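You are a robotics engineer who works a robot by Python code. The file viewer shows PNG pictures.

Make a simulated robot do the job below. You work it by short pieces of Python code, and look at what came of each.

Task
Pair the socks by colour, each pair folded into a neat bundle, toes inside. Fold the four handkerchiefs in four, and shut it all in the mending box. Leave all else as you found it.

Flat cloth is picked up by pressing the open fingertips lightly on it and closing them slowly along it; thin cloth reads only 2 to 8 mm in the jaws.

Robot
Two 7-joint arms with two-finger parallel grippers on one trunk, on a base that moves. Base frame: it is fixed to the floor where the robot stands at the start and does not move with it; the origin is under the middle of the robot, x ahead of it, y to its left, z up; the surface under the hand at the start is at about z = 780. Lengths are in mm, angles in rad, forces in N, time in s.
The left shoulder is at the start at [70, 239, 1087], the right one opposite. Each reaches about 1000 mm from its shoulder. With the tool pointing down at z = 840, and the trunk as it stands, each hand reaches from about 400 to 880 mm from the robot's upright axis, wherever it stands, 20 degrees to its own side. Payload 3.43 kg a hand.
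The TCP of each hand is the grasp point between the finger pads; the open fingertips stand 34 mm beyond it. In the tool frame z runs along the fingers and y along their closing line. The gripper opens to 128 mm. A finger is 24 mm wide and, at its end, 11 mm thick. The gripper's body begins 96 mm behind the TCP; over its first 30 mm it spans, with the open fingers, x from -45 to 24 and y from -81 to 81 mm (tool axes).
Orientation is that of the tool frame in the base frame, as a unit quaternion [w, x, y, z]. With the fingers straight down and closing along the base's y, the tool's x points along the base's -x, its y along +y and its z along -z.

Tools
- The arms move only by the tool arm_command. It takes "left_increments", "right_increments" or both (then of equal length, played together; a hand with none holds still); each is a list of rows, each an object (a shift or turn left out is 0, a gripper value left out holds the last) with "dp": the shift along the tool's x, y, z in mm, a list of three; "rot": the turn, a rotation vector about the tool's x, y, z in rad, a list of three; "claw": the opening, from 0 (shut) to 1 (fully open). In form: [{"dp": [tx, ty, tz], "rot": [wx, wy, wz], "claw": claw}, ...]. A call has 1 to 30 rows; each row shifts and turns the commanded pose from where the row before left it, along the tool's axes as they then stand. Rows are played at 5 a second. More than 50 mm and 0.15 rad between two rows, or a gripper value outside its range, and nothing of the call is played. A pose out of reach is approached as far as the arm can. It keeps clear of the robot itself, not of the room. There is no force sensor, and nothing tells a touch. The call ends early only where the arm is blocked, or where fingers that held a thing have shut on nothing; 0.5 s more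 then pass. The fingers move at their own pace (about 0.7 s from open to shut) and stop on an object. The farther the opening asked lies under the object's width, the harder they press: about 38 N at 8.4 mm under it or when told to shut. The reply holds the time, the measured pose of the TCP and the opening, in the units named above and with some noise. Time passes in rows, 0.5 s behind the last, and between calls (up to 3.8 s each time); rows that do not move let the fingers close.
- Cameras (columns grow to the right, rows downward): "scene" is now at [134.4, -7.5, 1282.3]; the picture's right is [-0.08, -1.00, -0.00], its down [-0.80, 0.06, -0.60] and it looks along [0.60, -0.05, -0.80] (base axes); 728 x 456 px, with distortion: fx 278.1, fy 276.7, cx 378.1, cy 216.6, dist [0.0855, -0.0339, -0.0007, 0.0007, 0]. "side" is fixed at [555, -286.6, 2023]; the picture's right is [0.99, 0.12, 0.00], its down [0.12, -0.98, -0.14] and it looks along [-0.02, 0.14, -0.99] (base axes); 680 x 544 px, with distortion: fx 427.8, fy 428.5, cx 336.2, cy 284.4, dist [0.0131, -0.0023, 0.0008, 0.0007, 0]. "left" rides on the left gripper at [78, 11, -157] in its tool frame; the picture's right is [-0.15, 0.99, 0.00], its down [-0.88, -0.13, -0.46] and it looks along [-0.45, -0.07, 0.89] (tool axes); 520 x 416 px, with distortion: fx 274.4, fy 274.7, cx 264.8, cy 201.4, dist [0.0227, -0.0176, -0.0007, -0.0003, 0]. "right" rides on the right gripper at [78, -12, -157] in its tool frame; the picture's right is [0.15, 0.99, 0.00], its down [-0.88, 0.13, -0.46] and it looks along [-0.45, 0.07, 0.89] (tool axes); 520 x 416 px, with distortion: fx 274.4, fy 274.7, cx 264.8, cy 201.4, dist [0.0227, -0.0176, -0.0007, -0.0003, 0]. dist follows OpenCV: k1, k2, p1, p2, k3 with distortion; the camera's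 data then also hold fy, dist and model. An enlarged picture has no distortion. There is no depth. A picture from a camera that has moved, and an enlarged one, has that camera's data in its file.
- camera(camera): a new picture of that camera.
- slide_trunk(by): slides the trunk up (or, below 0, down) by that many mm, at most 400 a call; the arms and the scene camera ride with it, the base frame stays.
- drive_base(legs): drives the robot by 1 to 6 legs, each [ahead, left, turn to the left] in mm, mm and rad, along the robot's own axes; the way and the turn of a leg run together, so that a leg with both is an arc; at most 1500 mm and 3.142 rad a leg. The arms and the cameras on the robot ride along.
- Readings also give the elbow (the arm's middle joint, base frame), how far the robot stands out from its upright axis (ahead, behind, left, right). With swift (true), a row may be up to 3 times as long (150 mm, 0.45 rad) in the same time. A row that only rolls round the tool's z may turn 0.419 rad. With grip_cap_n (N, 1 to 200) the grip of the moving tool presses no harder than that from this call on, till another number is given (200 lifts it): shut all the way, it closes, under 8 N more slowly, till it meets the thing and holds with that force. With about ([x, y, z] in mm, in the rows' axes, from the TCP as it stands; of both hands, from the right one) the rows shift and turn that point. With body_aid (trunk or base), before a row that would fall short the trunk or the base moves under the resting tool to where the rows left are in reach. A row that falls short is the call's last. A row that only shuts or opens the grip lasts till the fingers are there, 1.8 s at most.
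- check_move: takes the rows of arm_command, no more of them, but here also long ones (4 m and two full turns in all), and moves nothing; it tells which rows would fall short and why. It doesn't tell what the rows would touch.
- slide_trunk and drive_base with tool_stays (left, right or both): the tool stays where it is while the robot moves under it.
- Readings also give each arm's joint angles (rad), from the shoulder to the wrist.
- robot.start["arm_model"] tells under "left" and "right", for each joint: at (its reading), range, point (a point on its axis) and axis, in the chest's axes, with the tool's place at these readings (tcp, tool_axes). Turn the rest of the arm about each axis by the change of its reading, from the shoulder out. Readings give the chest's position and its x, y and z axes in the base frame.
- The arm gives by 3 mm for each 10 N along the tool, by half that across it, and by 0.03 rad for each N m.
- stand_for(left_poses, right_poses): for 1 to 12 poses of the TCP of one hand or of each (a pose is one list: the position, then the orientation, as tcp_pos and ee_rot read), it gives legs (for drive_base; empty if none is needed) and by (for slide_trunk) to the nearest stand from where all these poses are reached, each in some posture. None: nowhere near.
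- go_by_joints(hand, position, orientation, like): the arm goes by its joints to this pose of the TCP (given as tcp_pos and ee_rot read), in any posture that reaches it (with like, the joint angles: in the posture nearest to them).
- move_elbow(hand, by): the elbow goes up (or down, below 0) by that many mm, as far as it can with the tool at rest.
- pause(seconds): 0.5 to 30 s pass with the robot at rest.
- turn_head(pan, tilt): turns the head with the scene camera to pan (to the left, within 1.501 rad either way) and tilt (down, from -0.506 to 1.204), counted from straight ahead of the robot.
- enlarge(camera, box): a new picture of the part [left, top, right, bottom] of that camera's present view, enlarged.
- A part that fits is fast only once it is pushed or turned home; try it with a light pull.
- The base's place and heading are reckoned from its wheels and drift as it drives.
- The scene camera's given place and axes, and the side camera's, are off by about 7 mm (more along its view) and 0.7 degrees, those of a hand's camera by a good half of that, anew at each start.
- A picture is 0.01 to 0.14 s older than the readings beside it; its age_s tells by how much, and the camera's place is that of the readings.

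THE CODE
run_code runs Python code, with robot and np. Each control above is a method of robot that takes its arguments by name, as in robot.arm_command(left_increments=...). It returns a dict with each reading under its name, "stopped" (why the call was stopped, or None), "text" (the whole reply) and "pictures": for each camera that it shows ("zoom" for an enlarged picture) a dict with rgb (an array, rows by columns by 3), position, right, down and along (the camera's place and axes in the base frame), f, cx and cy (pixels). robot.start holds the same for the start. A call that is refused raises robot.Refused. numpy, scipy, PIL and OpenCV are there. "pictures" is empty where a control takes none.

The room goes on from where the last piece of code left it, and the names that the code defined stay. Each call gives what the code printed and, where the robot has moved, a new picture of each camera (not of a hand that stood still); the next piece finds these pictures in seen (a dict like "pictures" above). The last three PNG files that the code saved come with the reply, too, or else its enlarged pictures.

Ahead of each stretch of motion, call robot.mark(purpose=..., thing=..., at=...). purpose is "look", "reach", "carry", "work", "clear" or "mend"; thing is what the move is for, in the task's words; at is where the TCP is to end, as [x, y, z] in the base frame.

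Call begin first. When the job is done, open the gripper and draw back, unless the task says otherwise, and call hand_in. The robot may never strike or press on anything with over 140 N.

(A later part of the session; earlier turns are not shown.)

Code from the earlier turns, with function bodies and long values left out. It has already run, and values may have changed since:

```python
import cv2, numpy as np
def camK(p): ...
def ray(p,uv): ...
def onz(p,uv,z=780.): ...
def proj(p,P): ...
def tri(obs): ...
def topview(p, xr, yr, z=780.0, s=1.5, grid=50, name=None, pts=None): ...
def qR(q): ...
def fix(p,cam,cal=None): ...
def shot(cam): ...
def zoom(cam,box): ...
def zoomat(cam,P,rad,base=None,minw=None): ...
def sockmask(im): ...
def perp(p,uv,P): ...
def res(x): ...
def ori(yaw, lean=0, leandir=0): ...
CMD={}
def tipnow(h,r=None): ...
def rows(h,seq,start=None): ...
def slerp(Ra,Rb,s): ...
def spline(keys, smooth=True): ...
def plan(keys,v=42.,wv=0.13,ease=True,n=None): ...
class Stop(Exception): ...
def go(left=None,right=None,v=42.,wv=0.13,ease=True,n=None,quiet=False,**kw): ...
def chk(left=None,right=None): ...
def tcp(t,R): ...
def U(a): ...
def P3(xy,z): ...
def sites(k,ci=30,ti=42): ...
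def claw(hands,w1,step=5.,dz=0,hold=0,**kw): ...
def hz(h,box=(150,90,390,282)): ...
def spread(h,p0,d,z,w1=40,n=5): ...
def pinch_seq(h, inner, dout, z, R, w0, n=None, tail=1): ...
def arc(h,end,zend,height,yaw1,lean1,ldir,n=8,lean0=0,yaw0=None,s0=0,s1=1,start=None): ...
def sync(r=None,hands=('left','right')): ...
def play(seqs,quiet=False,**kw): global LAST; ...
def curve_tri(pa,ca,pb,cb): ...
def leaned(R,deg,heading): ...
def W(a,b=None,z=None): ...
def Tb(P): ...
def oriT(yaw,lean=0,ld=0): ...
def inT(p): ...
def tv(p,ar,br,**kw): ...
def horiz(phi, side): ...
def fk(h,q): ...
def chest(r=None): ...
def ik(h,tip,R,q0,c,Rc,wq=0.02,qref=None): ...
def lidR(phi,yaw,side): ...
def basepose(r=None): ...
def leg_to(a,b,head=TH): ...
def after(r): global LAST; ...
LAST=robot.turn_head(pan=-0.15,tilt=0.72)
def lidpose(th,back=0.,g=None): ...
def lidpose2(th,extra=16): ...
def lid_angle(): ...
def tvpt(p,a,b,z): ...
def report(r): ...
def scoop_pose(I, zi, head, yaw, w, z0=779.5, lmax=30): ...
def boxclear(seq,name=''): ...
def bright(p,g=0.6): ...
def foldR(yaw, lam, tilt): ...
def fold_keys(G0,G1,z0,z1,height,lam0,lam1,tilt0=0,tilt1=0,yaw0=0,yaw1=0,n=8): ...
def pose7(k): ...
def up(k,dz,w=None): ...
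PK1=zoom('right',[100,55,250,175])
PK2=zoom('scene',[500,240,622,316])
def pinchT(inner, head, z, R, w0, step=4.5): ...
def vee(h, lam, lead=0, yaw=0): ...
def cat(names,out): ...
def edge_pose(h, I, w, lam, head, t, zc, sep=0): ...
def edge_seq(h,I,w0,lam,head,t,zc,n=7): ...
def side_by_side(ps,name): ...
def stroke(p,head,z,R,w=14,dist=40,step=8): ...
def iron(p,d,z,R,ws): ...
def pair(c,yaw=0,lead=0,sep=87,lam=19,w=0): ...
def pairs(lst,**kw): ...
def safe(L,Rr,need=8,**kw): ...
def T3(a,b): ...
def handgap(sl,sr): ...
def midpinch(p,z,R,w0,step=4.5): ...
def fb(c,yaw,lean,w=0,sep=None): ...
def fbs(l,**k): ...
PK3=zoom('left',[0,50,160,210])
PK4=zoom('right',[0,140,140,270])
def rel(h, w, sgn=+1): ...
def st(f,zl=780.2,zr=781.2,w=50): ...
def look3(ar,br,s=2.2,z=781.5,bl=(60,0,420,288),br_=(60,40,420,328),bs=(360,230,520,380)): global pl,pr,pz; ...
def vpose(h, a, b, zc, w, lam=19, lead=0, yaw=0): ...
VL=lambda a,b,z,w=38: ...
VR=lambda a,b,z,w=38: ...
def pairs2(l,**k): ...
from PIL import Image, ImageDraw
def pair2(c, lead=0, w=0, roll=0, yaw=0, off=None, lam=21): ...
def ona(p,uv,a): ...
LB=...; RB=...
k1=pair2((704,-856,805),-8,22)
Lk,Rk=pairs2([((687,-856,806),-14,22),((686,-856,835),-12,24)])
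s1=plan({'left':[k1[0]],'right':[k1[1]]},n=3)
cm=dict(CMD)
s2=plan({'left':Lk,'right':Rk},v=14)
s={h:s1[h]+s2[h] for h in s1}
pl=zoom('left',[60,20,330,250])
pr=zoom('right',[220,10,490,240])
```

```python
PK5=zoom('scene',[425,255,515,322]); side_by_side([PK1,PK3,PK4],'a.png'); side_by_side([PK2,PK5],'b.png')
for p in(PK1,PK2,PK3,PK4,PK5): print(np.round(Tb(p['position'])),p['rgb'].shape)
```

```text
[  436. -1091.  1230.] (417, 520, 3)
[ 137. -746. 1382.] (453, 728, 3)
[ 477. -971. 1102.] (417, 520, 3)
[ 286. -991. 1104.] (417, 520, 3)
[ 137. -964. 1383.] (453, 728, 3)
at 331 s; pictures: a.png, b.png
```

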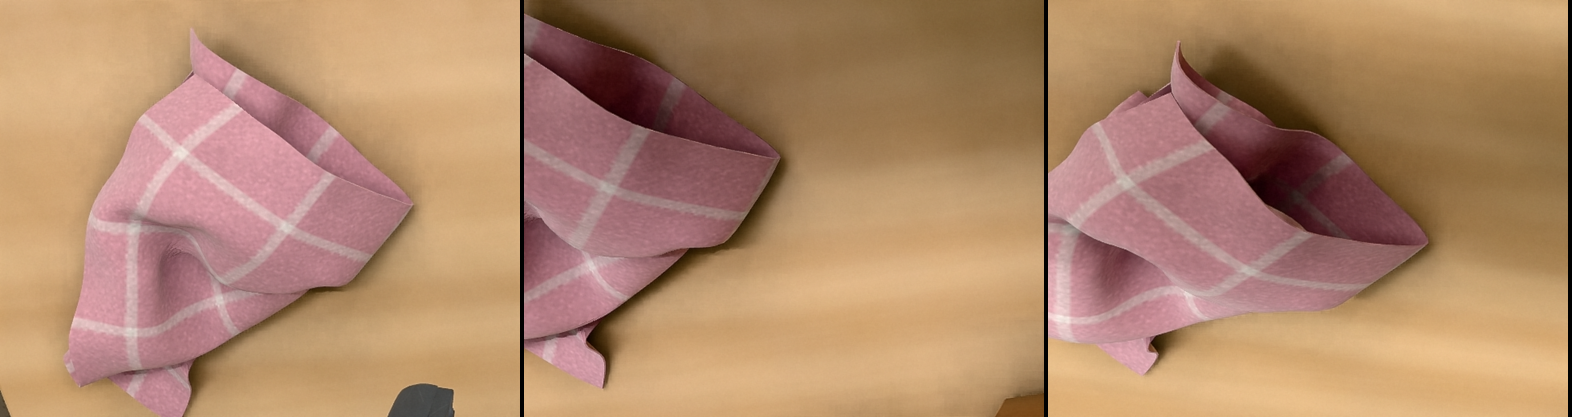

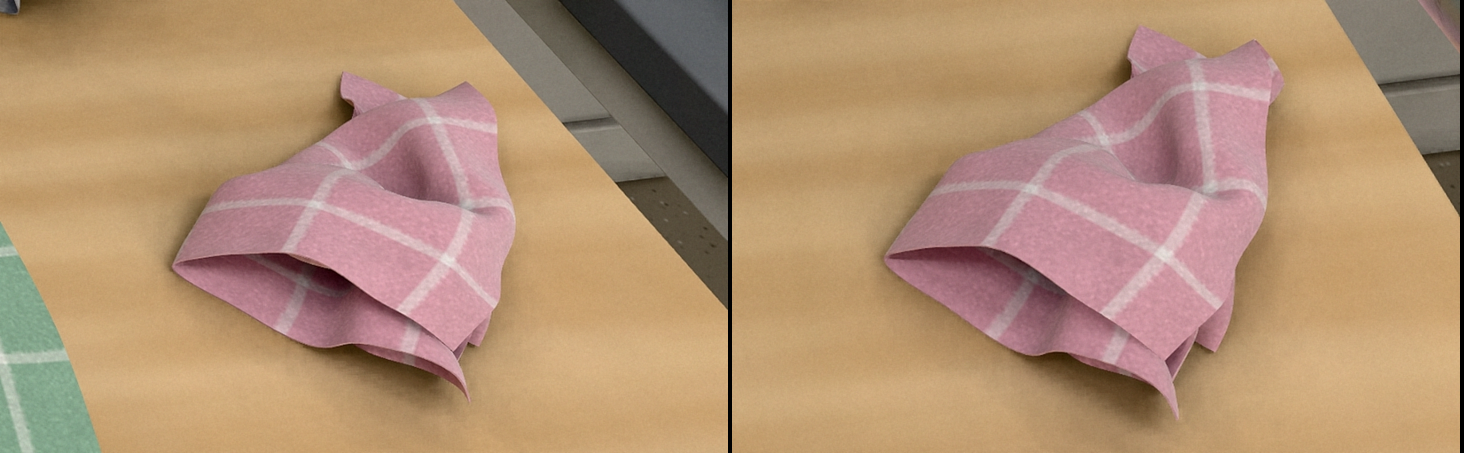

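```python
o3,o4,o5=524,1048,732
def TT(name,**kw):
    off={'PK1':0,'PK3':o3,'PK4':o4,'PK2':0,'PK5':o5}
    r=tri([(globals()[k],(v[0]-off[k],v[1])) for k,v in kw.items()]); print(name,np.round(Tb(r[0]),1),r[1]); return Tb(r[0])
C1=TT('C1',PK1=(197,75),PK4=(1171,94),PK2=(453,351),PK5=(1163,352))
C2=TT('C2',PK1=(193,29),PK4=(1179,41),PK2=(469,401),PK5=(1177,418))
TT('fold',PK1=(412,204),PK3=(779,157),PK4=(1427,242),PK2=(173,266),PK5=(885,259))
X11=TT('x11',PK1=(180,153),PK4=(1127,182),PK2=(453,259),PK5=(1165,255))
E1=TT('edge stripe1 top',PK1=(237,108),PK4=(1209,142),PK2=(406,314),PK5=(1113,317))
E2=TT('edge stripe2 top',PK1=(330,175),PK4=(1305,234),PK2=(287,252),PK5=(988,246))
F1=TT('side stripe1 top',PK1=(143,117),PK4=(1098,122),PK2=(494,306),PK5=(1219,308))
G1=TT('edge stripe1 low',PK1=(240,71),PK4=(1224,97),PK2=(410,361),PK5=(1110,361))
G2=TT('edge stripe2 low',PK1=(334,129),PK4=(1347,156),PK2=(283,331),PK5=(993,335))
TT('far corner?',PK1=(183,418),PK3=(603,387),PK4=(1146,375),PK2=(343,72),PK5=(1139,26))
PK6=zoom('scene',[462,290,502,322]); side_by_side([PK6],'w.png')
```

```text
C1 [  437.3 -1245.6   801.1] [0.1, 0.1, 2.2, 2.1]
C2 [  420.2 -1245.8   791. ] [0.2, 0.6, 1.2, 0.8]
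fold [  500.  -1170.9   781.4] [0.4, 0.3, 0.4, 1.1, 0.7]
x11 [  464.1 -1253.4   820.8] [0.4, 0.9, 1.7, 0.8]
edge stripe1 top [  450.8 -1231.1   807.7] [0.6, 0.8, 1.5, 0.5]
edge stripe2 top [  480.1 -1196.6   814.9] [0.3, 1.2, 1.3, 0.5]
side stripe1 top [  450.  -1270.5   805.6] [0.3, 0.4, 0.9, 0.6]
edge stripe1 low [  437.5 -1228.4   798.4] [0.4, 0.6, 2.7, 2.8]
edge stripe2 low [  465.1 -1199.6   780. ] [0.2, 0.2, 1.1, 0.8]
far corner? [  590.  -1305.5   782.3] [1.2, 1.1, 0.7, 1.1, 1.0]
at 331 s; pictures: w.png
```

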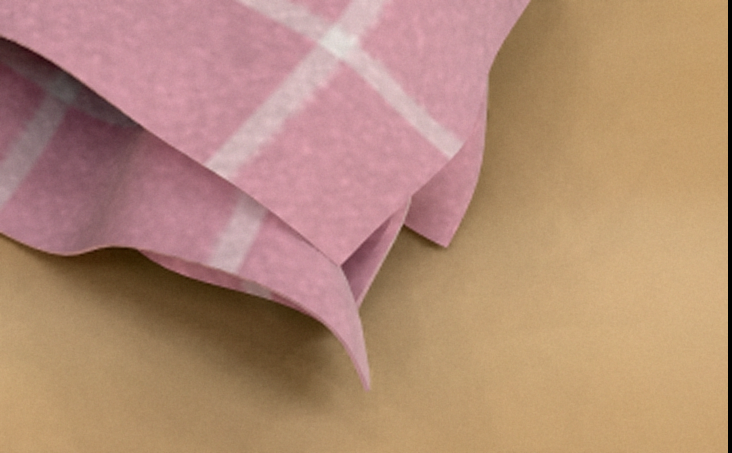

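```python
print([l for l in LAST['text'].split('\n') if 'trunk' in l or 'stands' in l])
def edgegrip(E,head,lean,w,depth=22,yaw=None,rise=9):
    # E: point of the cloth's edge; head: into the cloth; the upper fingertip stands depth inside and rise above the edge
    R=oriT(head+90 if yaw is None else yaw,lean,head); y=R[:,1]*np.sign(R[2,1])
    top=W(np.array(E,float)+P3(U(head)*depth,rise))
    return (top-y*w/2,R,w)
EP=np.array([463,-1216.5,813.]); G=edgegrip(EP,-41,52,44,24,rise=13); print(np.round(Tb(G[0]),1))
pre=(G[0]-G[1][:,2]*55+[0,0,12],G[1],44)
Lq=[(W(684,-813,900),vee('left',21,-6),28),(W(660,-830,965),vee('left',21,0),32),(W(570,-920,985),oriT(75,28,-70),38),(W(450,-1090,930),oriT(55,44,-48),44),pre]
Rq=[(W(682,-905,900),vee('right',21,-6),28),(W(665,-960,968),vee('right',19,0),32),(W(610,-1130,1000),oriT(-65,12,90),36),(W(540,-1300,1000),oriT(-30,8,90),40),(W(500,-1380,960),oriT(-10,12,110),40)]
s=plan({'left':Lq,'right':Rq}); boxclear(s['left']); boxclear(s['right']); handgap(s['left'],s['right']); chk(left=s['left']+[G],right=s['right']+[s['right'][-1]]); print(len(s['left']))
```

```text
['trunk travel left (down, up): [-658.0, 282.0]', 'stands out: [810.0, 300.0, 490.0, 330.0]']
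[  470.9 -1223.4   808.7]
 clearance to box 23, body over table 91
 clearance to box 23, body over table 170
hand gap 28
every row is in reach
19
at 331 s; pictures: scene, side
```

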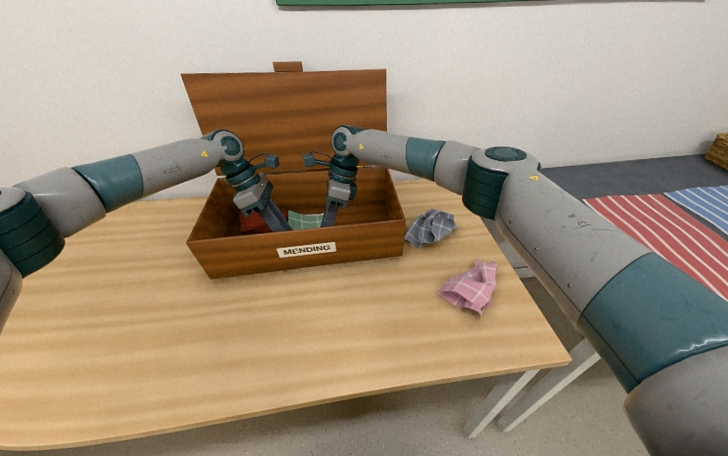

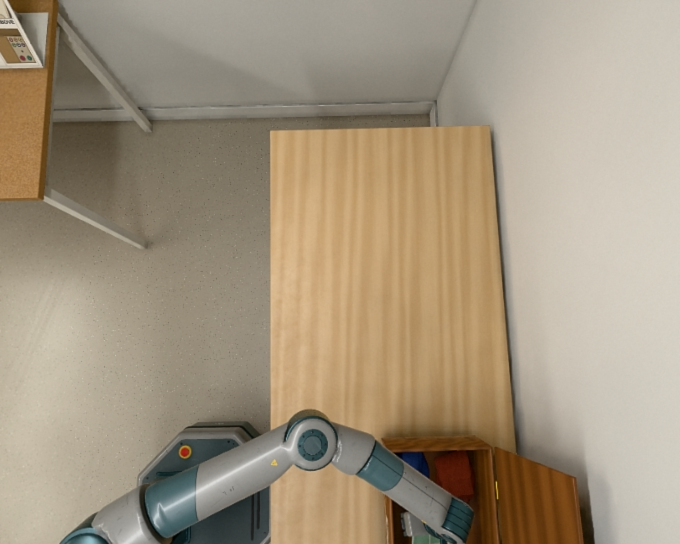

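```python
Rq[-1]=(W(480,-1365,940),oriT(-10,12,110),40)
s=plan({'left':Lq,'right':Rq}); handgap(s['left'],s['right'])
robot.mark(purpose="reach",thing="pink handkerchief",at=[float(x) for x in tcp(G[0],G[1])])
play(s)
pl=zoom('left',[160,60,400,252]); pz=zoom('scene',[425,255,515,322]); side_by_side([pl,pz],'w.png')
```

```text
hand gap 28
t=336.2 | l T[  437.  -1193.9   855.5] err [-1.2  1.   1. ] 0.3deg w=44.2 | r T[  479.2 -1363.    941.2] err [-0.8  2.   1.2] 0.2deg w=40.5
at 336 s; pictures: scene, right, left, side, w.png
```

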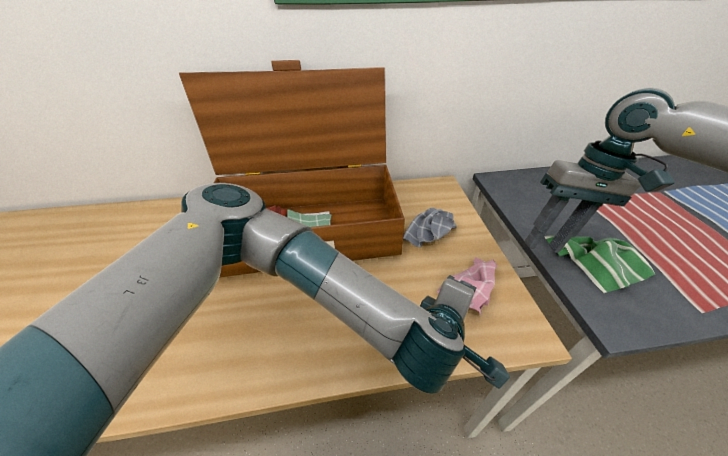

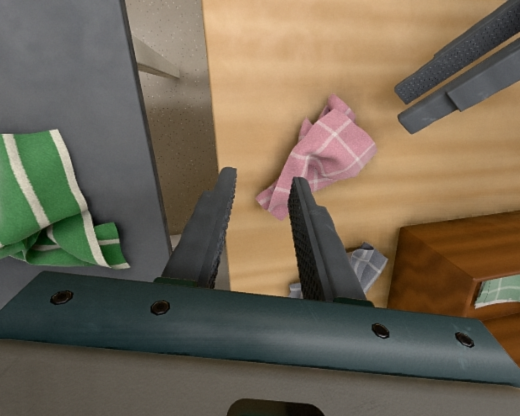

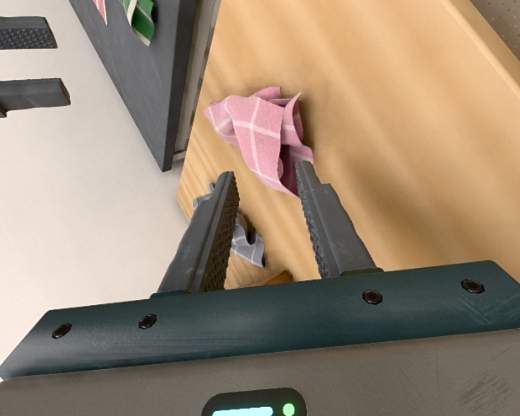

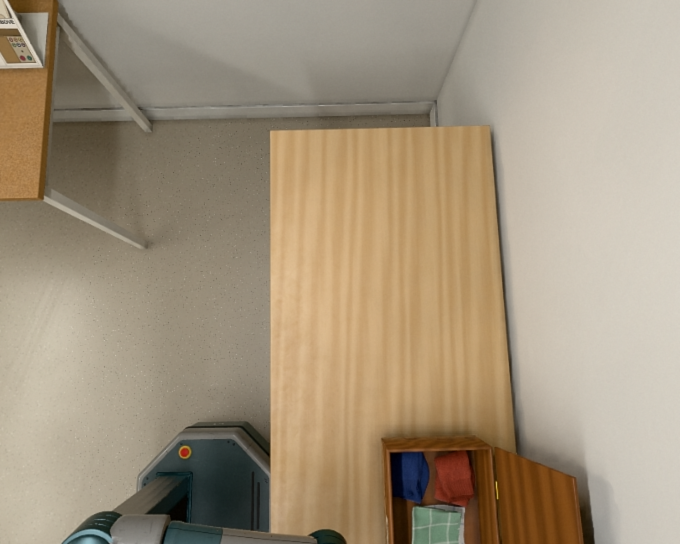

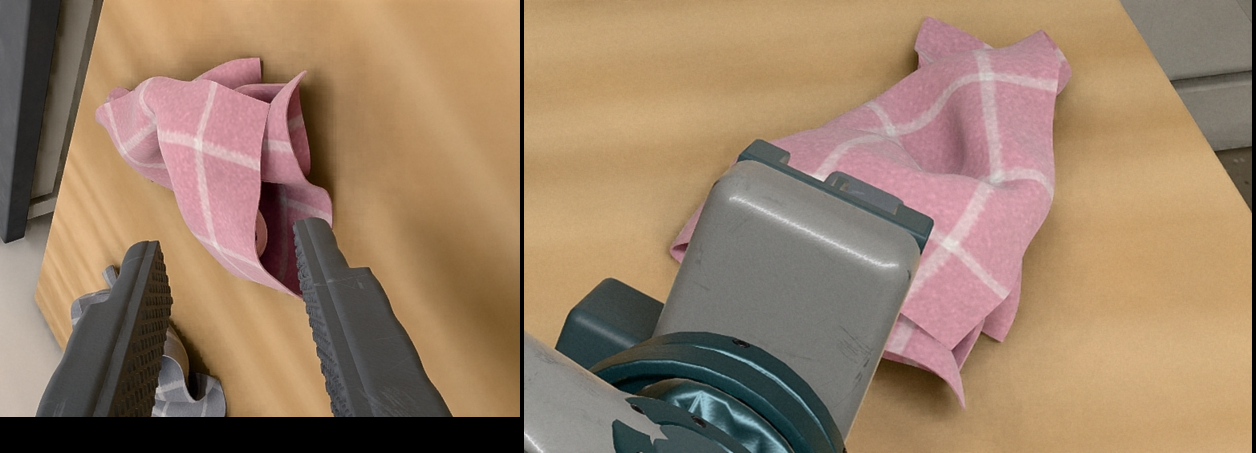

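```python
A=zoom('left',[215,75,335,195]); B=zoom('right',[280,80,390,190]); side_by_side([A,B],'w.png'); print(A['rgb'].shape,B['rgb'].shape,np.round(Tb(A['position'])),np.round(Tb(B['position'])))
```

```text
(417, 520, 3) (417, 520, 3) [  268. -1152.   962.] [  409. -1397.  1132.]
at 336 s; pictures: w.png
```

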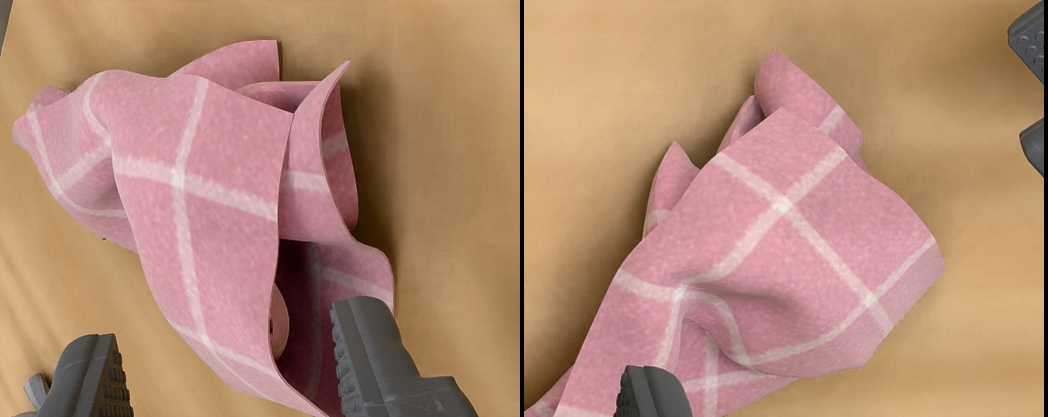

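```python
def T2(name,a,b,A_=None,B_=None):
    r=tri([(A_ or A,a),(B_ or B,(b[0]-524,b[1]))]); print(name,np.round(Tb(r[0]),1),r[1]); return Tb(r[0])
C1=T2('C1',(293,115),(781,106)); E1=T2('E1',(277,214),(845,150)); E2=T2('E2',(277,375),(934,240)); X11=T2('X11',(179,179),(783,203)); X12=T2('X12',(205,346),(870,302)); F1=T2('F1',(202,80),(720,156))
C2=T2('C2',(348,60),(776,49)); G1=T2('G1',(324,182),(840,107)); T2('C3',(277,41),(675,140))
def overlay(p,polys,name=None):
    im=Image.fromarray(np.array(p['rgb']).astype('uint8')); d=ImageDraw.Draw(im)
    for poly,col in polys:
        uv=[tuple(np.ravel(proj(p,q))[:2]) for q in poly]; d.line(uv+[uv[0]],fill=col)
    return im
def tips(pose):
    t,R,w=pose; out=[]
    for sg,col in((1,(0,255,255)),(-1,(255,255,0))):
        out.append(([t+R@np.array([x,sg*(w/2+y),0]) for x,y in((-12,0),(12,0),(12,11),(-12,11))],col))
        out.append(([t+R@np.array([x,sg*w/2,z]) for x,z in((-12,0),(12,0),(12,-25),(-12,-25))],col))
    return out
def show(ims,name):
    out=Image.new('RGB',(sum(i.width for i in ims),max(i.height for i in ims))); x=0
    for i in ims: out.paste(i,(x,0)); x+=i.width
    out.save(name)
show([overlay(p,tips(G)) for p in(A,B)],'v.png')
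```

```text
C1 [  437.6 -1246.5   800.2] [0.7, 0.7]
E1 [  451.1 -1228.6   810.4] [1.0, 1.0]
E2 [  481.  -1197.    815.6] [1.3, 1.3]
X11 [  464.9 -1253.1   820.4] [0.7, 0.7]
X12 [  500.1 -1218.5   818.1] [0.5, 0.5]
F1 [  450.7 -1270.1   808.3] [1.2, 1.2]
C2 [  420.4 -1246.3   792.8] [1.1, 1.1]
G1 [  438.6 -1227.4   802.7] [0.8, 0.8]
C3 [  448.4 -1275.1   780.3] [0.9, 0.9]
at 336 s; pictures: v.png
```

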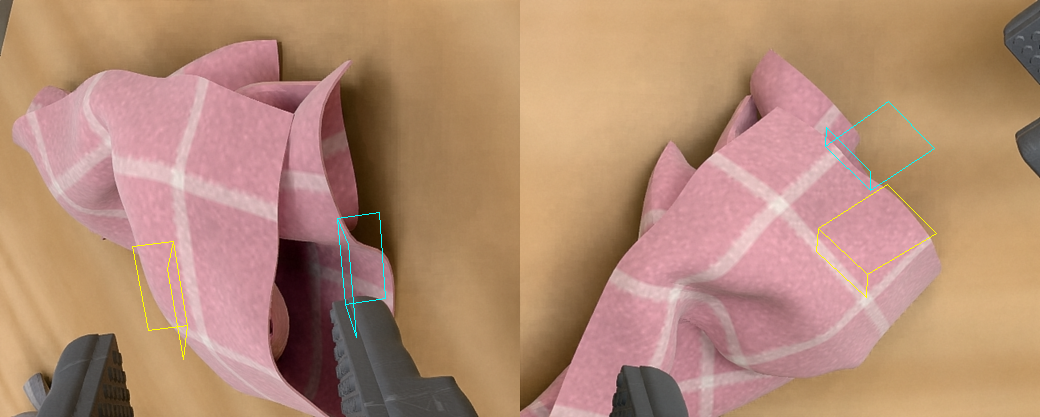

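```python
ed=U(48.8); inw=U(-41.2); E0=np.array([451.1,-1228.6])-ed*23   # s=0 on the edge's line
RG=G[1]; yG=RG[:,1]*np.sign(RG[2,1]); cerr=W(1.2,-1,-1)-W(0,0,0)
def low(x,z,s,w): return (W(P3(E0+ed*s+inw*x,z))+yG*w/2+cerr,RG,w)
ks=[low(-14,806,54,44),low(2,798,54,42),low(14,801,53,38),low(20,812,49,34),low(20,816,38,32),low(20,817,27,30)]
for k in ks: print(np.round(Tb(k[0]),1))
boxclear(ks); chk(left=ks)
go(left=ks[:4],v=14)
A=zoom('left',[195,95,335,235]); B=zoom('right',[290,70,400,180]); side_by_side([A,B],'w.png')
```

```text
[  472.4 -1205.9   822.3]
[  484.  -1216.1   813.5]
[  491.4 -1223.9   815. ]
[  492.4 -1230.1   824.4]
[  484.7 -1238.    827.6]
[  477.  -1245.8   827.8]
 clearance to box 163, body over table 50
every row is in reach
t=338.3 | l T[  492.  -1228.4   825.9] err [-0.4  1.7  1.5] 0.4deg w=35.1 | r T[  479.3 -1362.9   941.2] err [-0.7  2.1  1.2] 0.2deg w=40.5
at 338 s; pictures: scene, left, side, w.png
```

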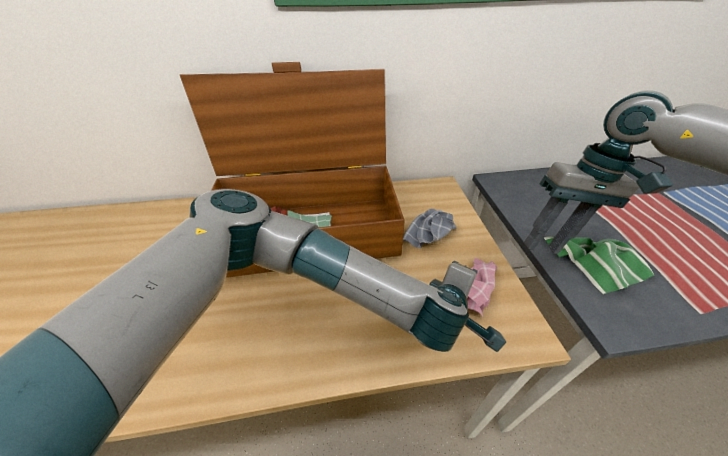

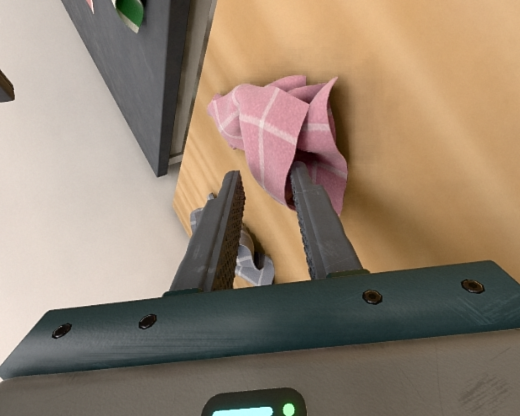

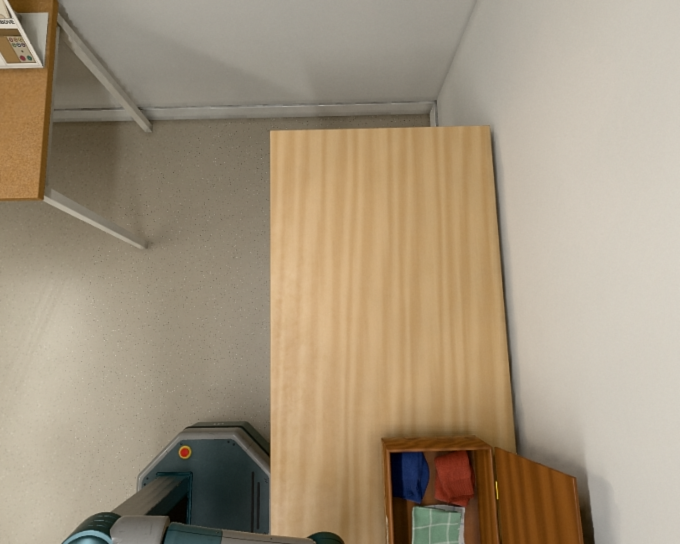

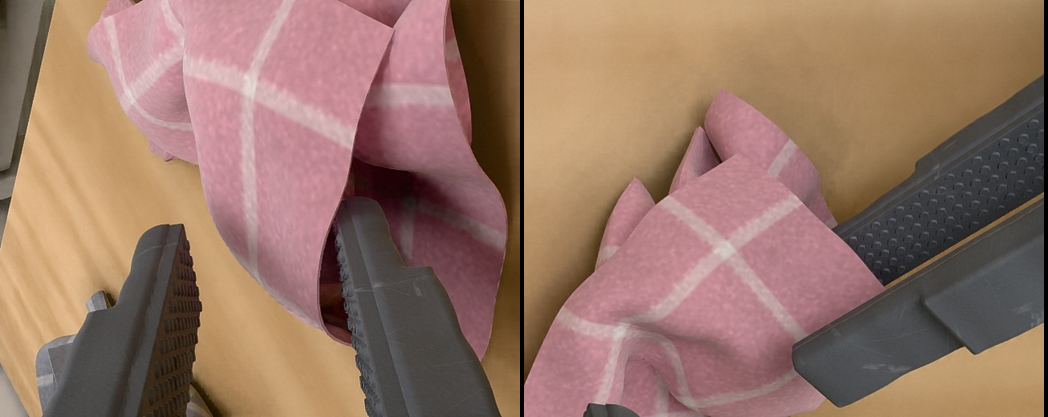

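```python
A=zoom('left',[195,95,335,235]); B=zoom('right',[290,70,400,180])
C1=T2('C1',(393,29),(735,154)); E1=T2('E1',(354,141),(799,198)); X11=T2('X11',(251,91),(724,248))
t,R=tipnow('left')[:2] if isinstance(tipnow('left'),tuple) else (tipnow('left'),CMD['left'][1])
print(np.round(Tb(t),1),CMD['left'][2])
for n,q in(('C1',C1),('E1',E1),('X11',X11)): print(n,np.round(R.T@(W(q)-t),1))
try:
    e=T2('edge at finger',(338,205),(845,240)); print(np.round(R.T@(W(e)-t),1))
except Exception as ex: print(ex)
show([overlay(p,tips(CMD['left'])) for p in(A,B)],'v.png')
```

```text
C1 [  440.7 -1249.2   800.7] [0.8, 0.8]
E1 [  453.6 -1233.4   815.2] [0.9, 0.9]
X11 [  467.2 -1259.3   820.4] [0.1, 0.1]
[  492.  -1228.4   825.9] 34.00000000000001
C1 [49.4 35.3 -4.2]
E1 [ 29.   24.2 -13.6]
X11 [39.6  3.3  4.7]
edge at finger [  464.8 -1222.6   821.9] [3.7, 3.7]
[ 13.4  18.2 -16.7]
at 338 s; pictures: v.png
```

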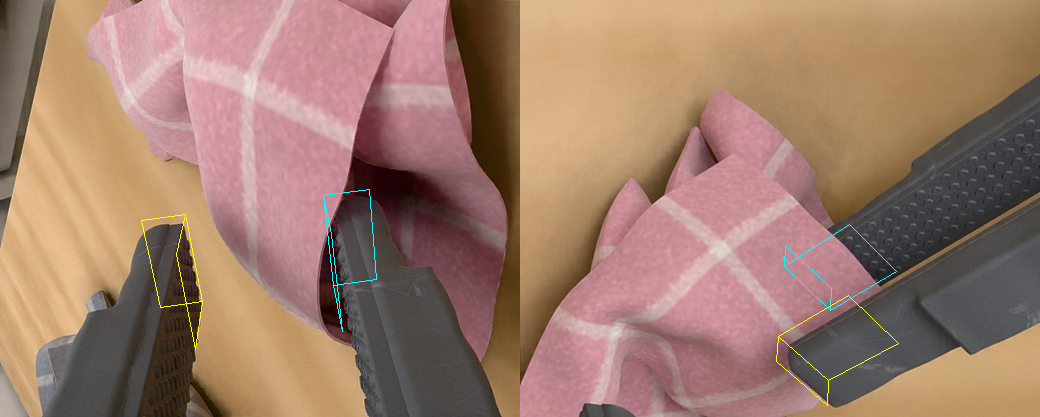

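```python
robot.mark(purpose="reach",thing="pink handkerchief",at=[float(x) for x in tcp(ks[5][0],ks[5][1])])
go(left=[low(22,814,38,33),low(23,815,27,32)],v=8)
A=zoom('left',[195,95,335,235]); B=zoom('right',[290,70,400,180]); show([overlay(p,tips(CMD['left'])) for p in(A,B)],'v.png')
```

```text
t=339.9 | l T[  479.1 -1246.4   828. ] err [-0.6  1.8  1.4] 0.4deg w=32.2 | r T[  479.3 -1362.9   941.2] err [-0.7  2.1  1.2] 0.2deg w=40.5
at 340 s; pictures: scene, left, side, v.png
```

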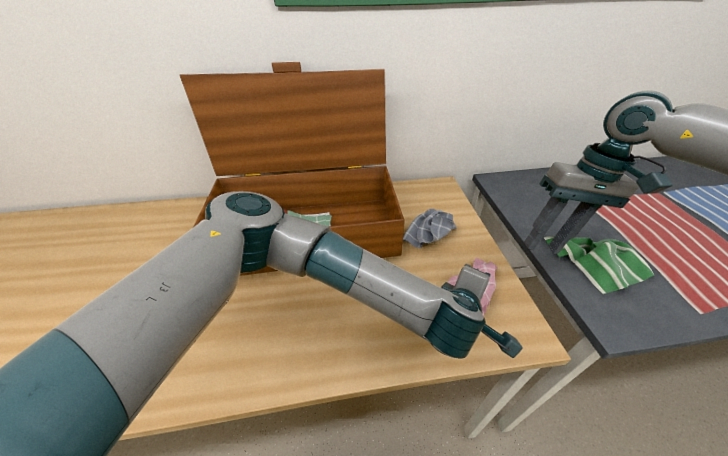

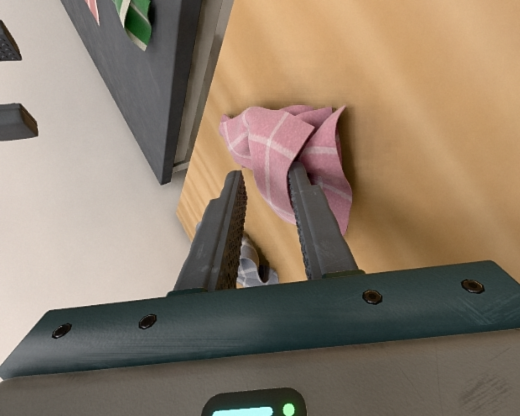

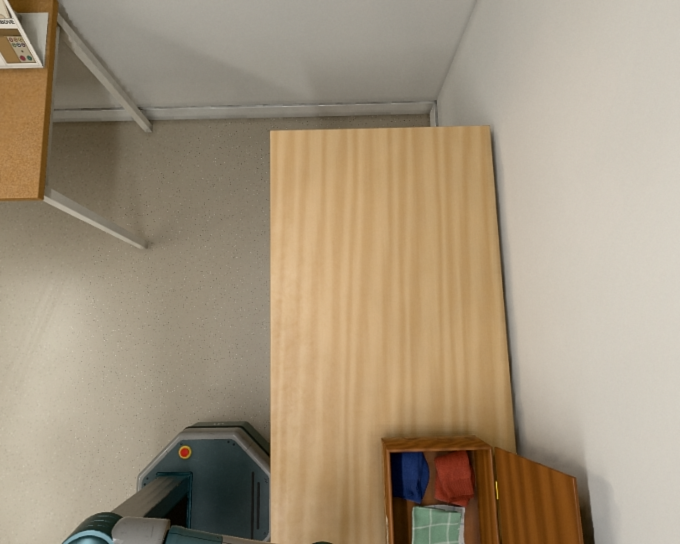

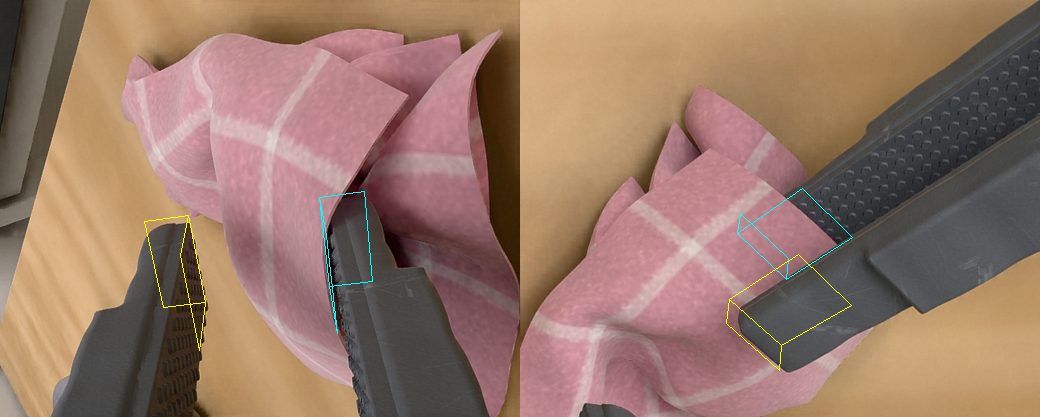

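```python
go(left=[low(25,816,13,31)],v=8)
A=zoom('left',[195,95,335,235]); B=zoom('right',[290,70,400,180]); show([overlay(p,tips(CMD['left'])) for p in(A,B)],'v.png')
```

```text
t=341.0 | l T[  471.4 -1258.    828.7] err [-0.3  1.8  1.5] 0.4deg w=32.2 | r T[  479.3 -1363.    941.2] err [-0.7  2.   1.2] 0.2deg w=40.5
at 341 s; pictures: scene, left, side, v.png
```

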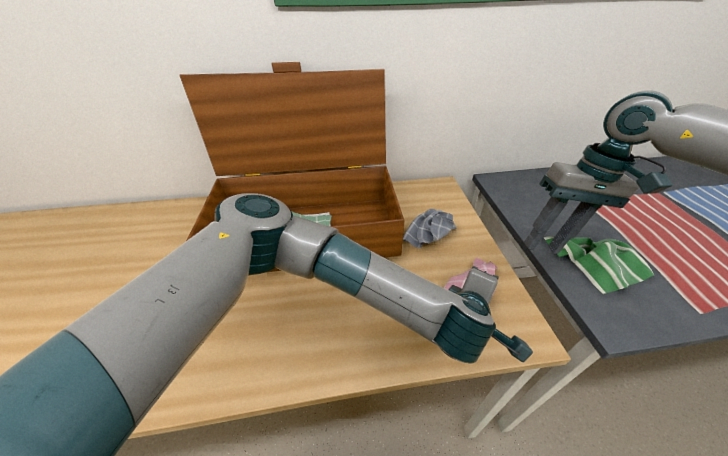

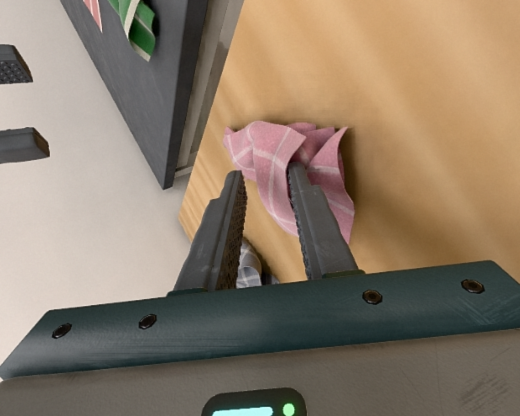

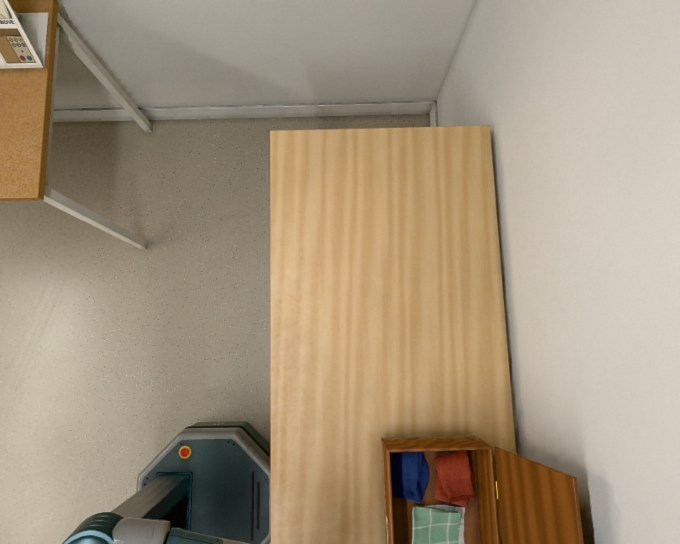

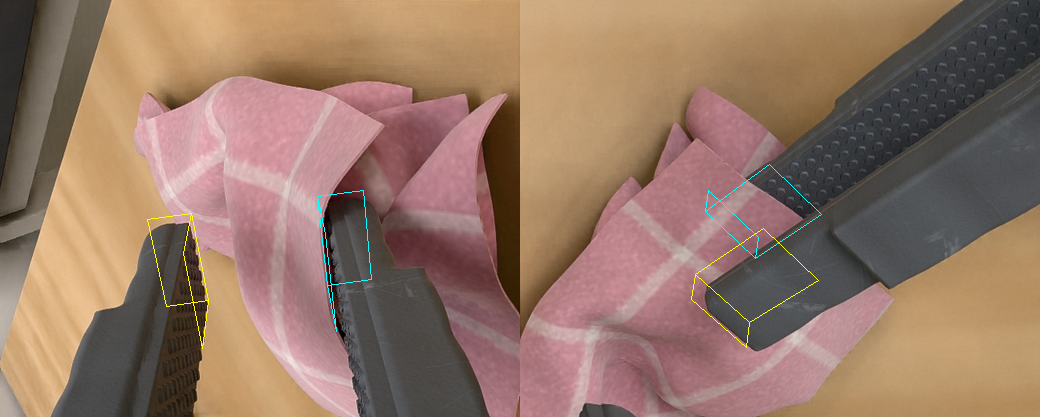

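```python
t,R,w=CMD['left']; zz=R[:,2]
cl=[(t+zz*1.5,R,21),(t+zz*3-yG*1,R,11),(t+zz*3-yG*2,R,0),(t+zz*3-yG*2.1,R,0)]
play({'left':cl})
Lq=[(W(480,-1240,858),oriT(70,48,-41),0),(W(500,-1195,895),oriT(115,38,-41),0),(W(522,-1140,922),oriT(165,22,-41),0)]
s=plan({'left':Lq}); boxclear(s['left']); handgap(s['left'],[CMD['right']]*len(s['left'])); chk(left=s['left']); print(len(s['left']))
A=zoom('left',[195,95,335,235]); B=zoom('right',[290,70,400,180]); side_by_side([A,B],'w.png')
```

```text
t=342.2 | l T[  472.2 -1259.2   825.2] err [-0.3  1.4  1.5] 0.3deg w=1.8 | r T[  479.3 -1363.    941.1] err [-0.7  2.   1.1] 0.2deg w=40.5 
 clearance to box 91, body over table 67
hand gap 104
every row is in reach
18
at 342 s; pictures: scene, left, side, w.png
```

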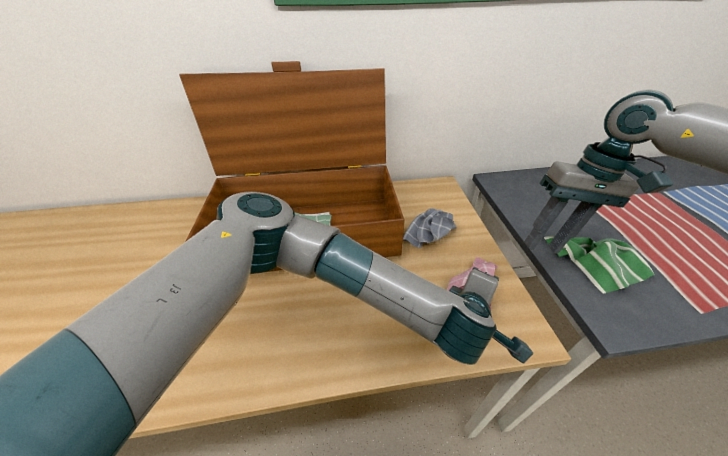

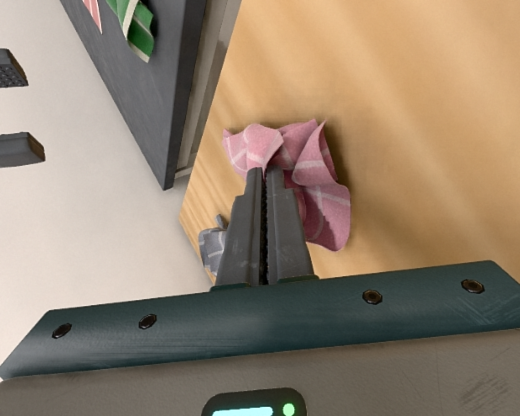

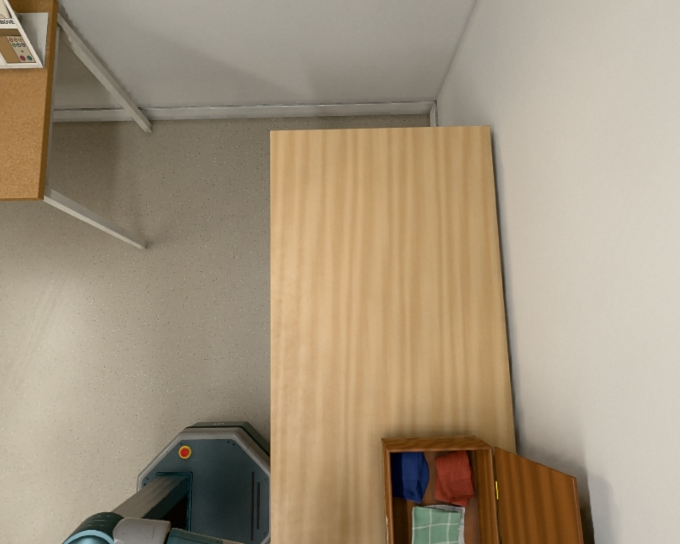

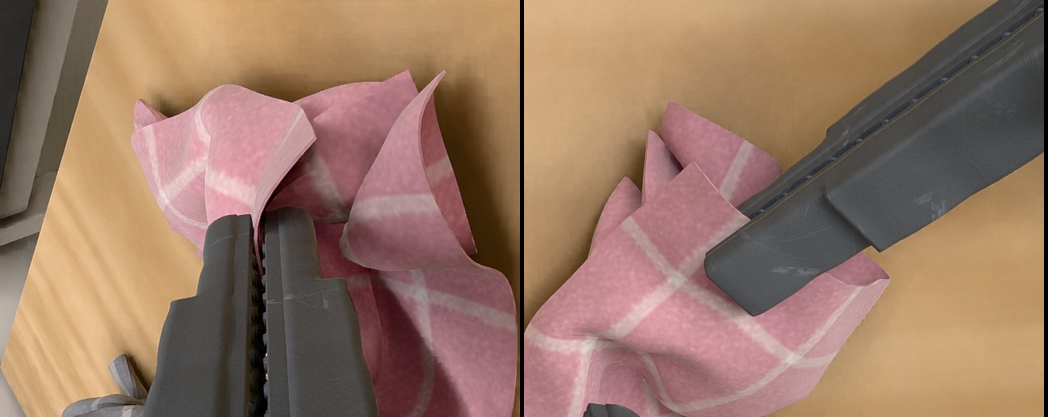

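```python
robot.mark(purpose="work",thing="pink handkerchief",at=[float(x) for x in tcp(Lq[-1][0],Lq[-1][1])])
play(s)
A=zoom('scene',[410,225,530,330]); B=zoom('right',[260,40,460,220]); side_by_side([A,B],'w.png')
```

```text
t=346.3 | l T[  521.4 -1138.2   923.4] err [-0.6  1.8  1.4] 0.3deg w=1.8 | r T[  479.3 -1363.    941.1] err [-0.7  2.   1.1] 0.2deg w=40.5
at 346 s; pictures: scene, left, side, w.png
```

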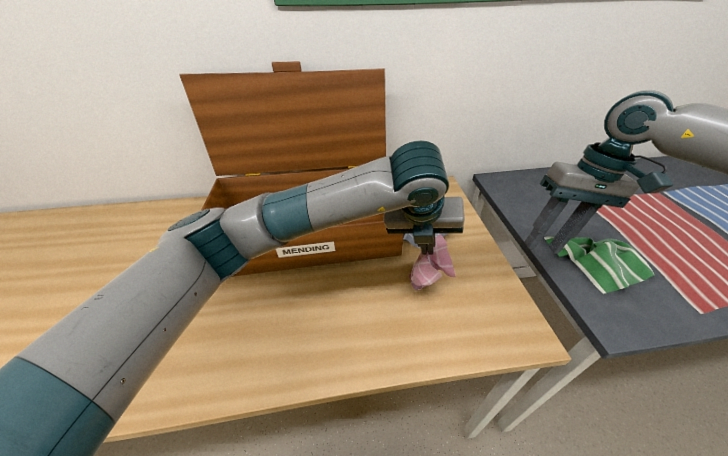

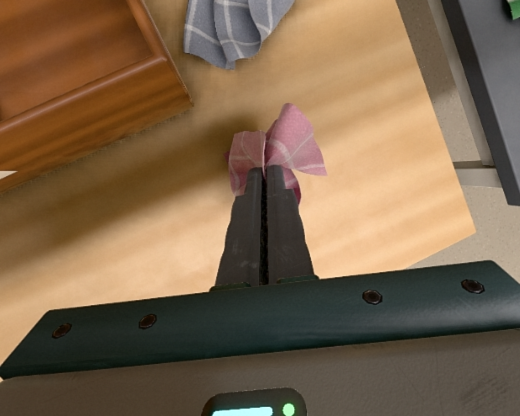

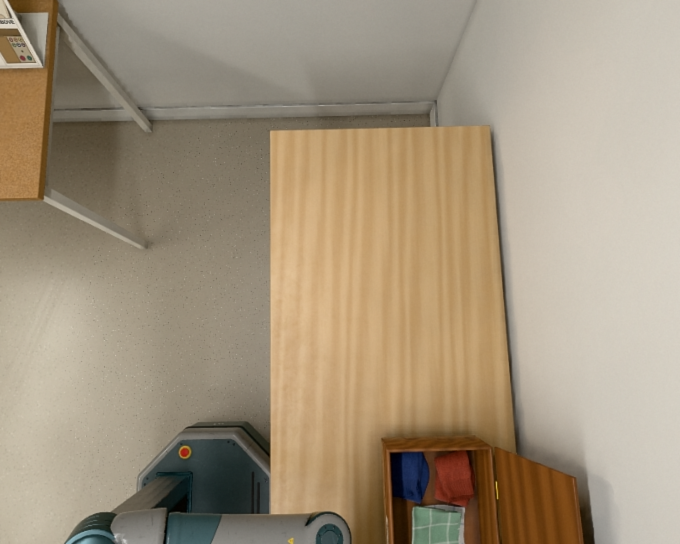

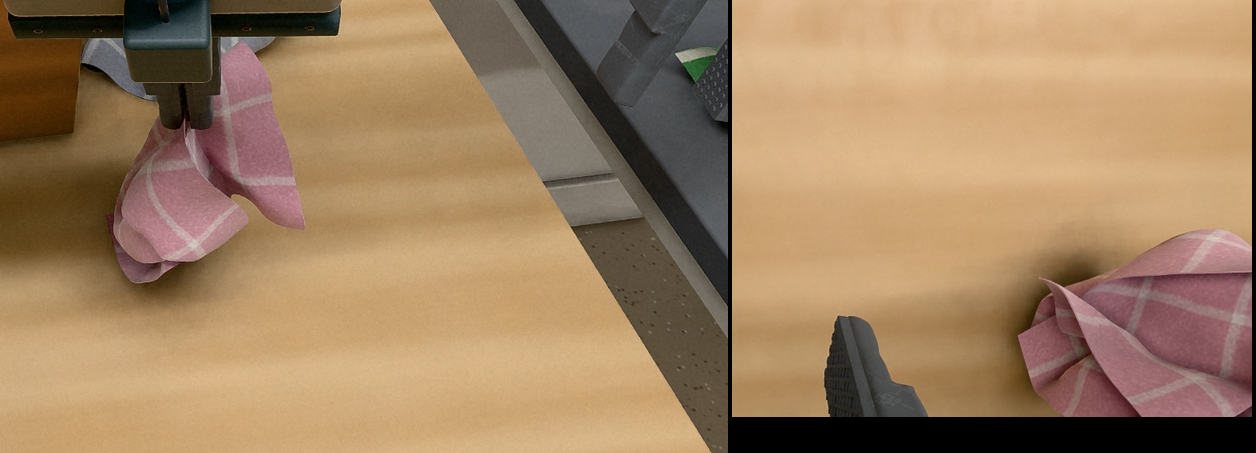

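```python
A=zoom('scene',[400,228,470,298]); B=zoom('right',[350,110,500,250]); Cc=zoom('left',[205,85,345,215]); side_by_side([A,B,Cc],'w.png')
for p in(A,B,Cc): print(np.round(Tb(p['position'])))
```

```text
[ 135. -968. 1382.]
[  409. -1397.  1132.]
[  537. -1119.  1125.]
at 346 s; pictures: w.png
```

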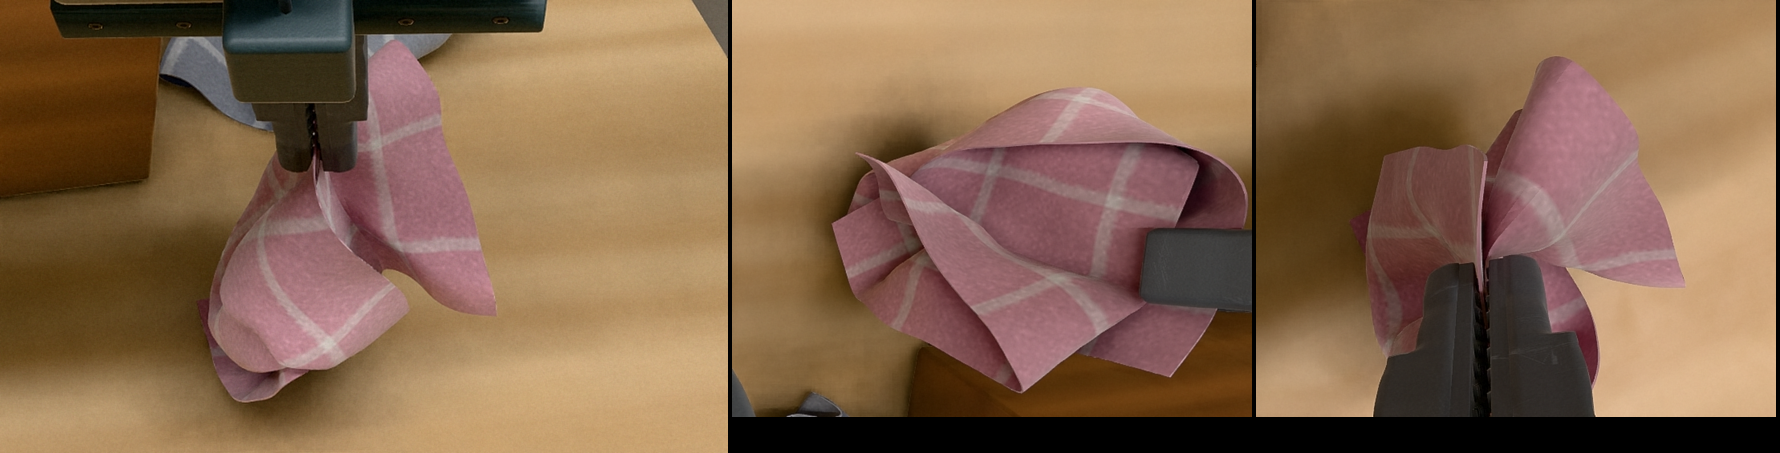

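```python
oB,oC=732,1256
def T3(name,a=None,b=None,c=None):
    v=[(p,(uv[0]-o,uv[1])) for p,uv,o in((A,a,0),(B,b,oB),(Cc,c,oC)) if uv is not None]
    r=tri(v); print(name,np.round(Tb(r[0]),1),r[1]); return Tb(r[0])
T3('P1',(495,315),(856,152),(1684,287)); T3('P2',(397,41),(1021,391),(1556,57)); T3('C1',None,(1171,376),(1487,156))
T3('P1 via other',(495,315),(1021,391),(1684,287)); T3('P1 ac',(495,315),None,(1684,287)); T3('P2 ac',(397,41),None,(1556,57))
T3('X near P1',(391,243),(985,247),(1565,237))
A2=zoom('scene',[408,232,462,292]); B2=zoom('right',[365,130,445,250]); B3=zoom('right',[420,130,500,250])
for p,n in((A2,'a'),(B2,'b'),(B3,'c')):
    Image.fromarray(np.clip(np.array(p['rgb']).astype(float)*1.25,0,255).astype('uint8')).resize((int(p['rgb'].shape[1]*1.6),int(p['rgb'].shape[0]*1.6)),Image.LANCZOS).save(n+'.png')
```

```text
P1 [  495.2 -1205.6   845.8] [1.5, 1.3, 1.7]
P2 [  566.1 -1178.3   919. ] [1.0, 0.7, 1.1]
C1 [  550.4 -1149.1   945. ] [0.1, 0.1]
P1 via other [  509.4 -1190.3   909.3] [47.3, 52.5, 6.8]
P1 ac [  494.3 -1204.9   847.2] [1.3, 1.3]
P2 ac [  565.8 -1178.3   918.7] [1.0, 1.0]
X near P1 [  524.  -1169.2   872. ] [9.1, 7.7, 3.4]
at 346 s; pictures: a.png, b.png, c.png
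```

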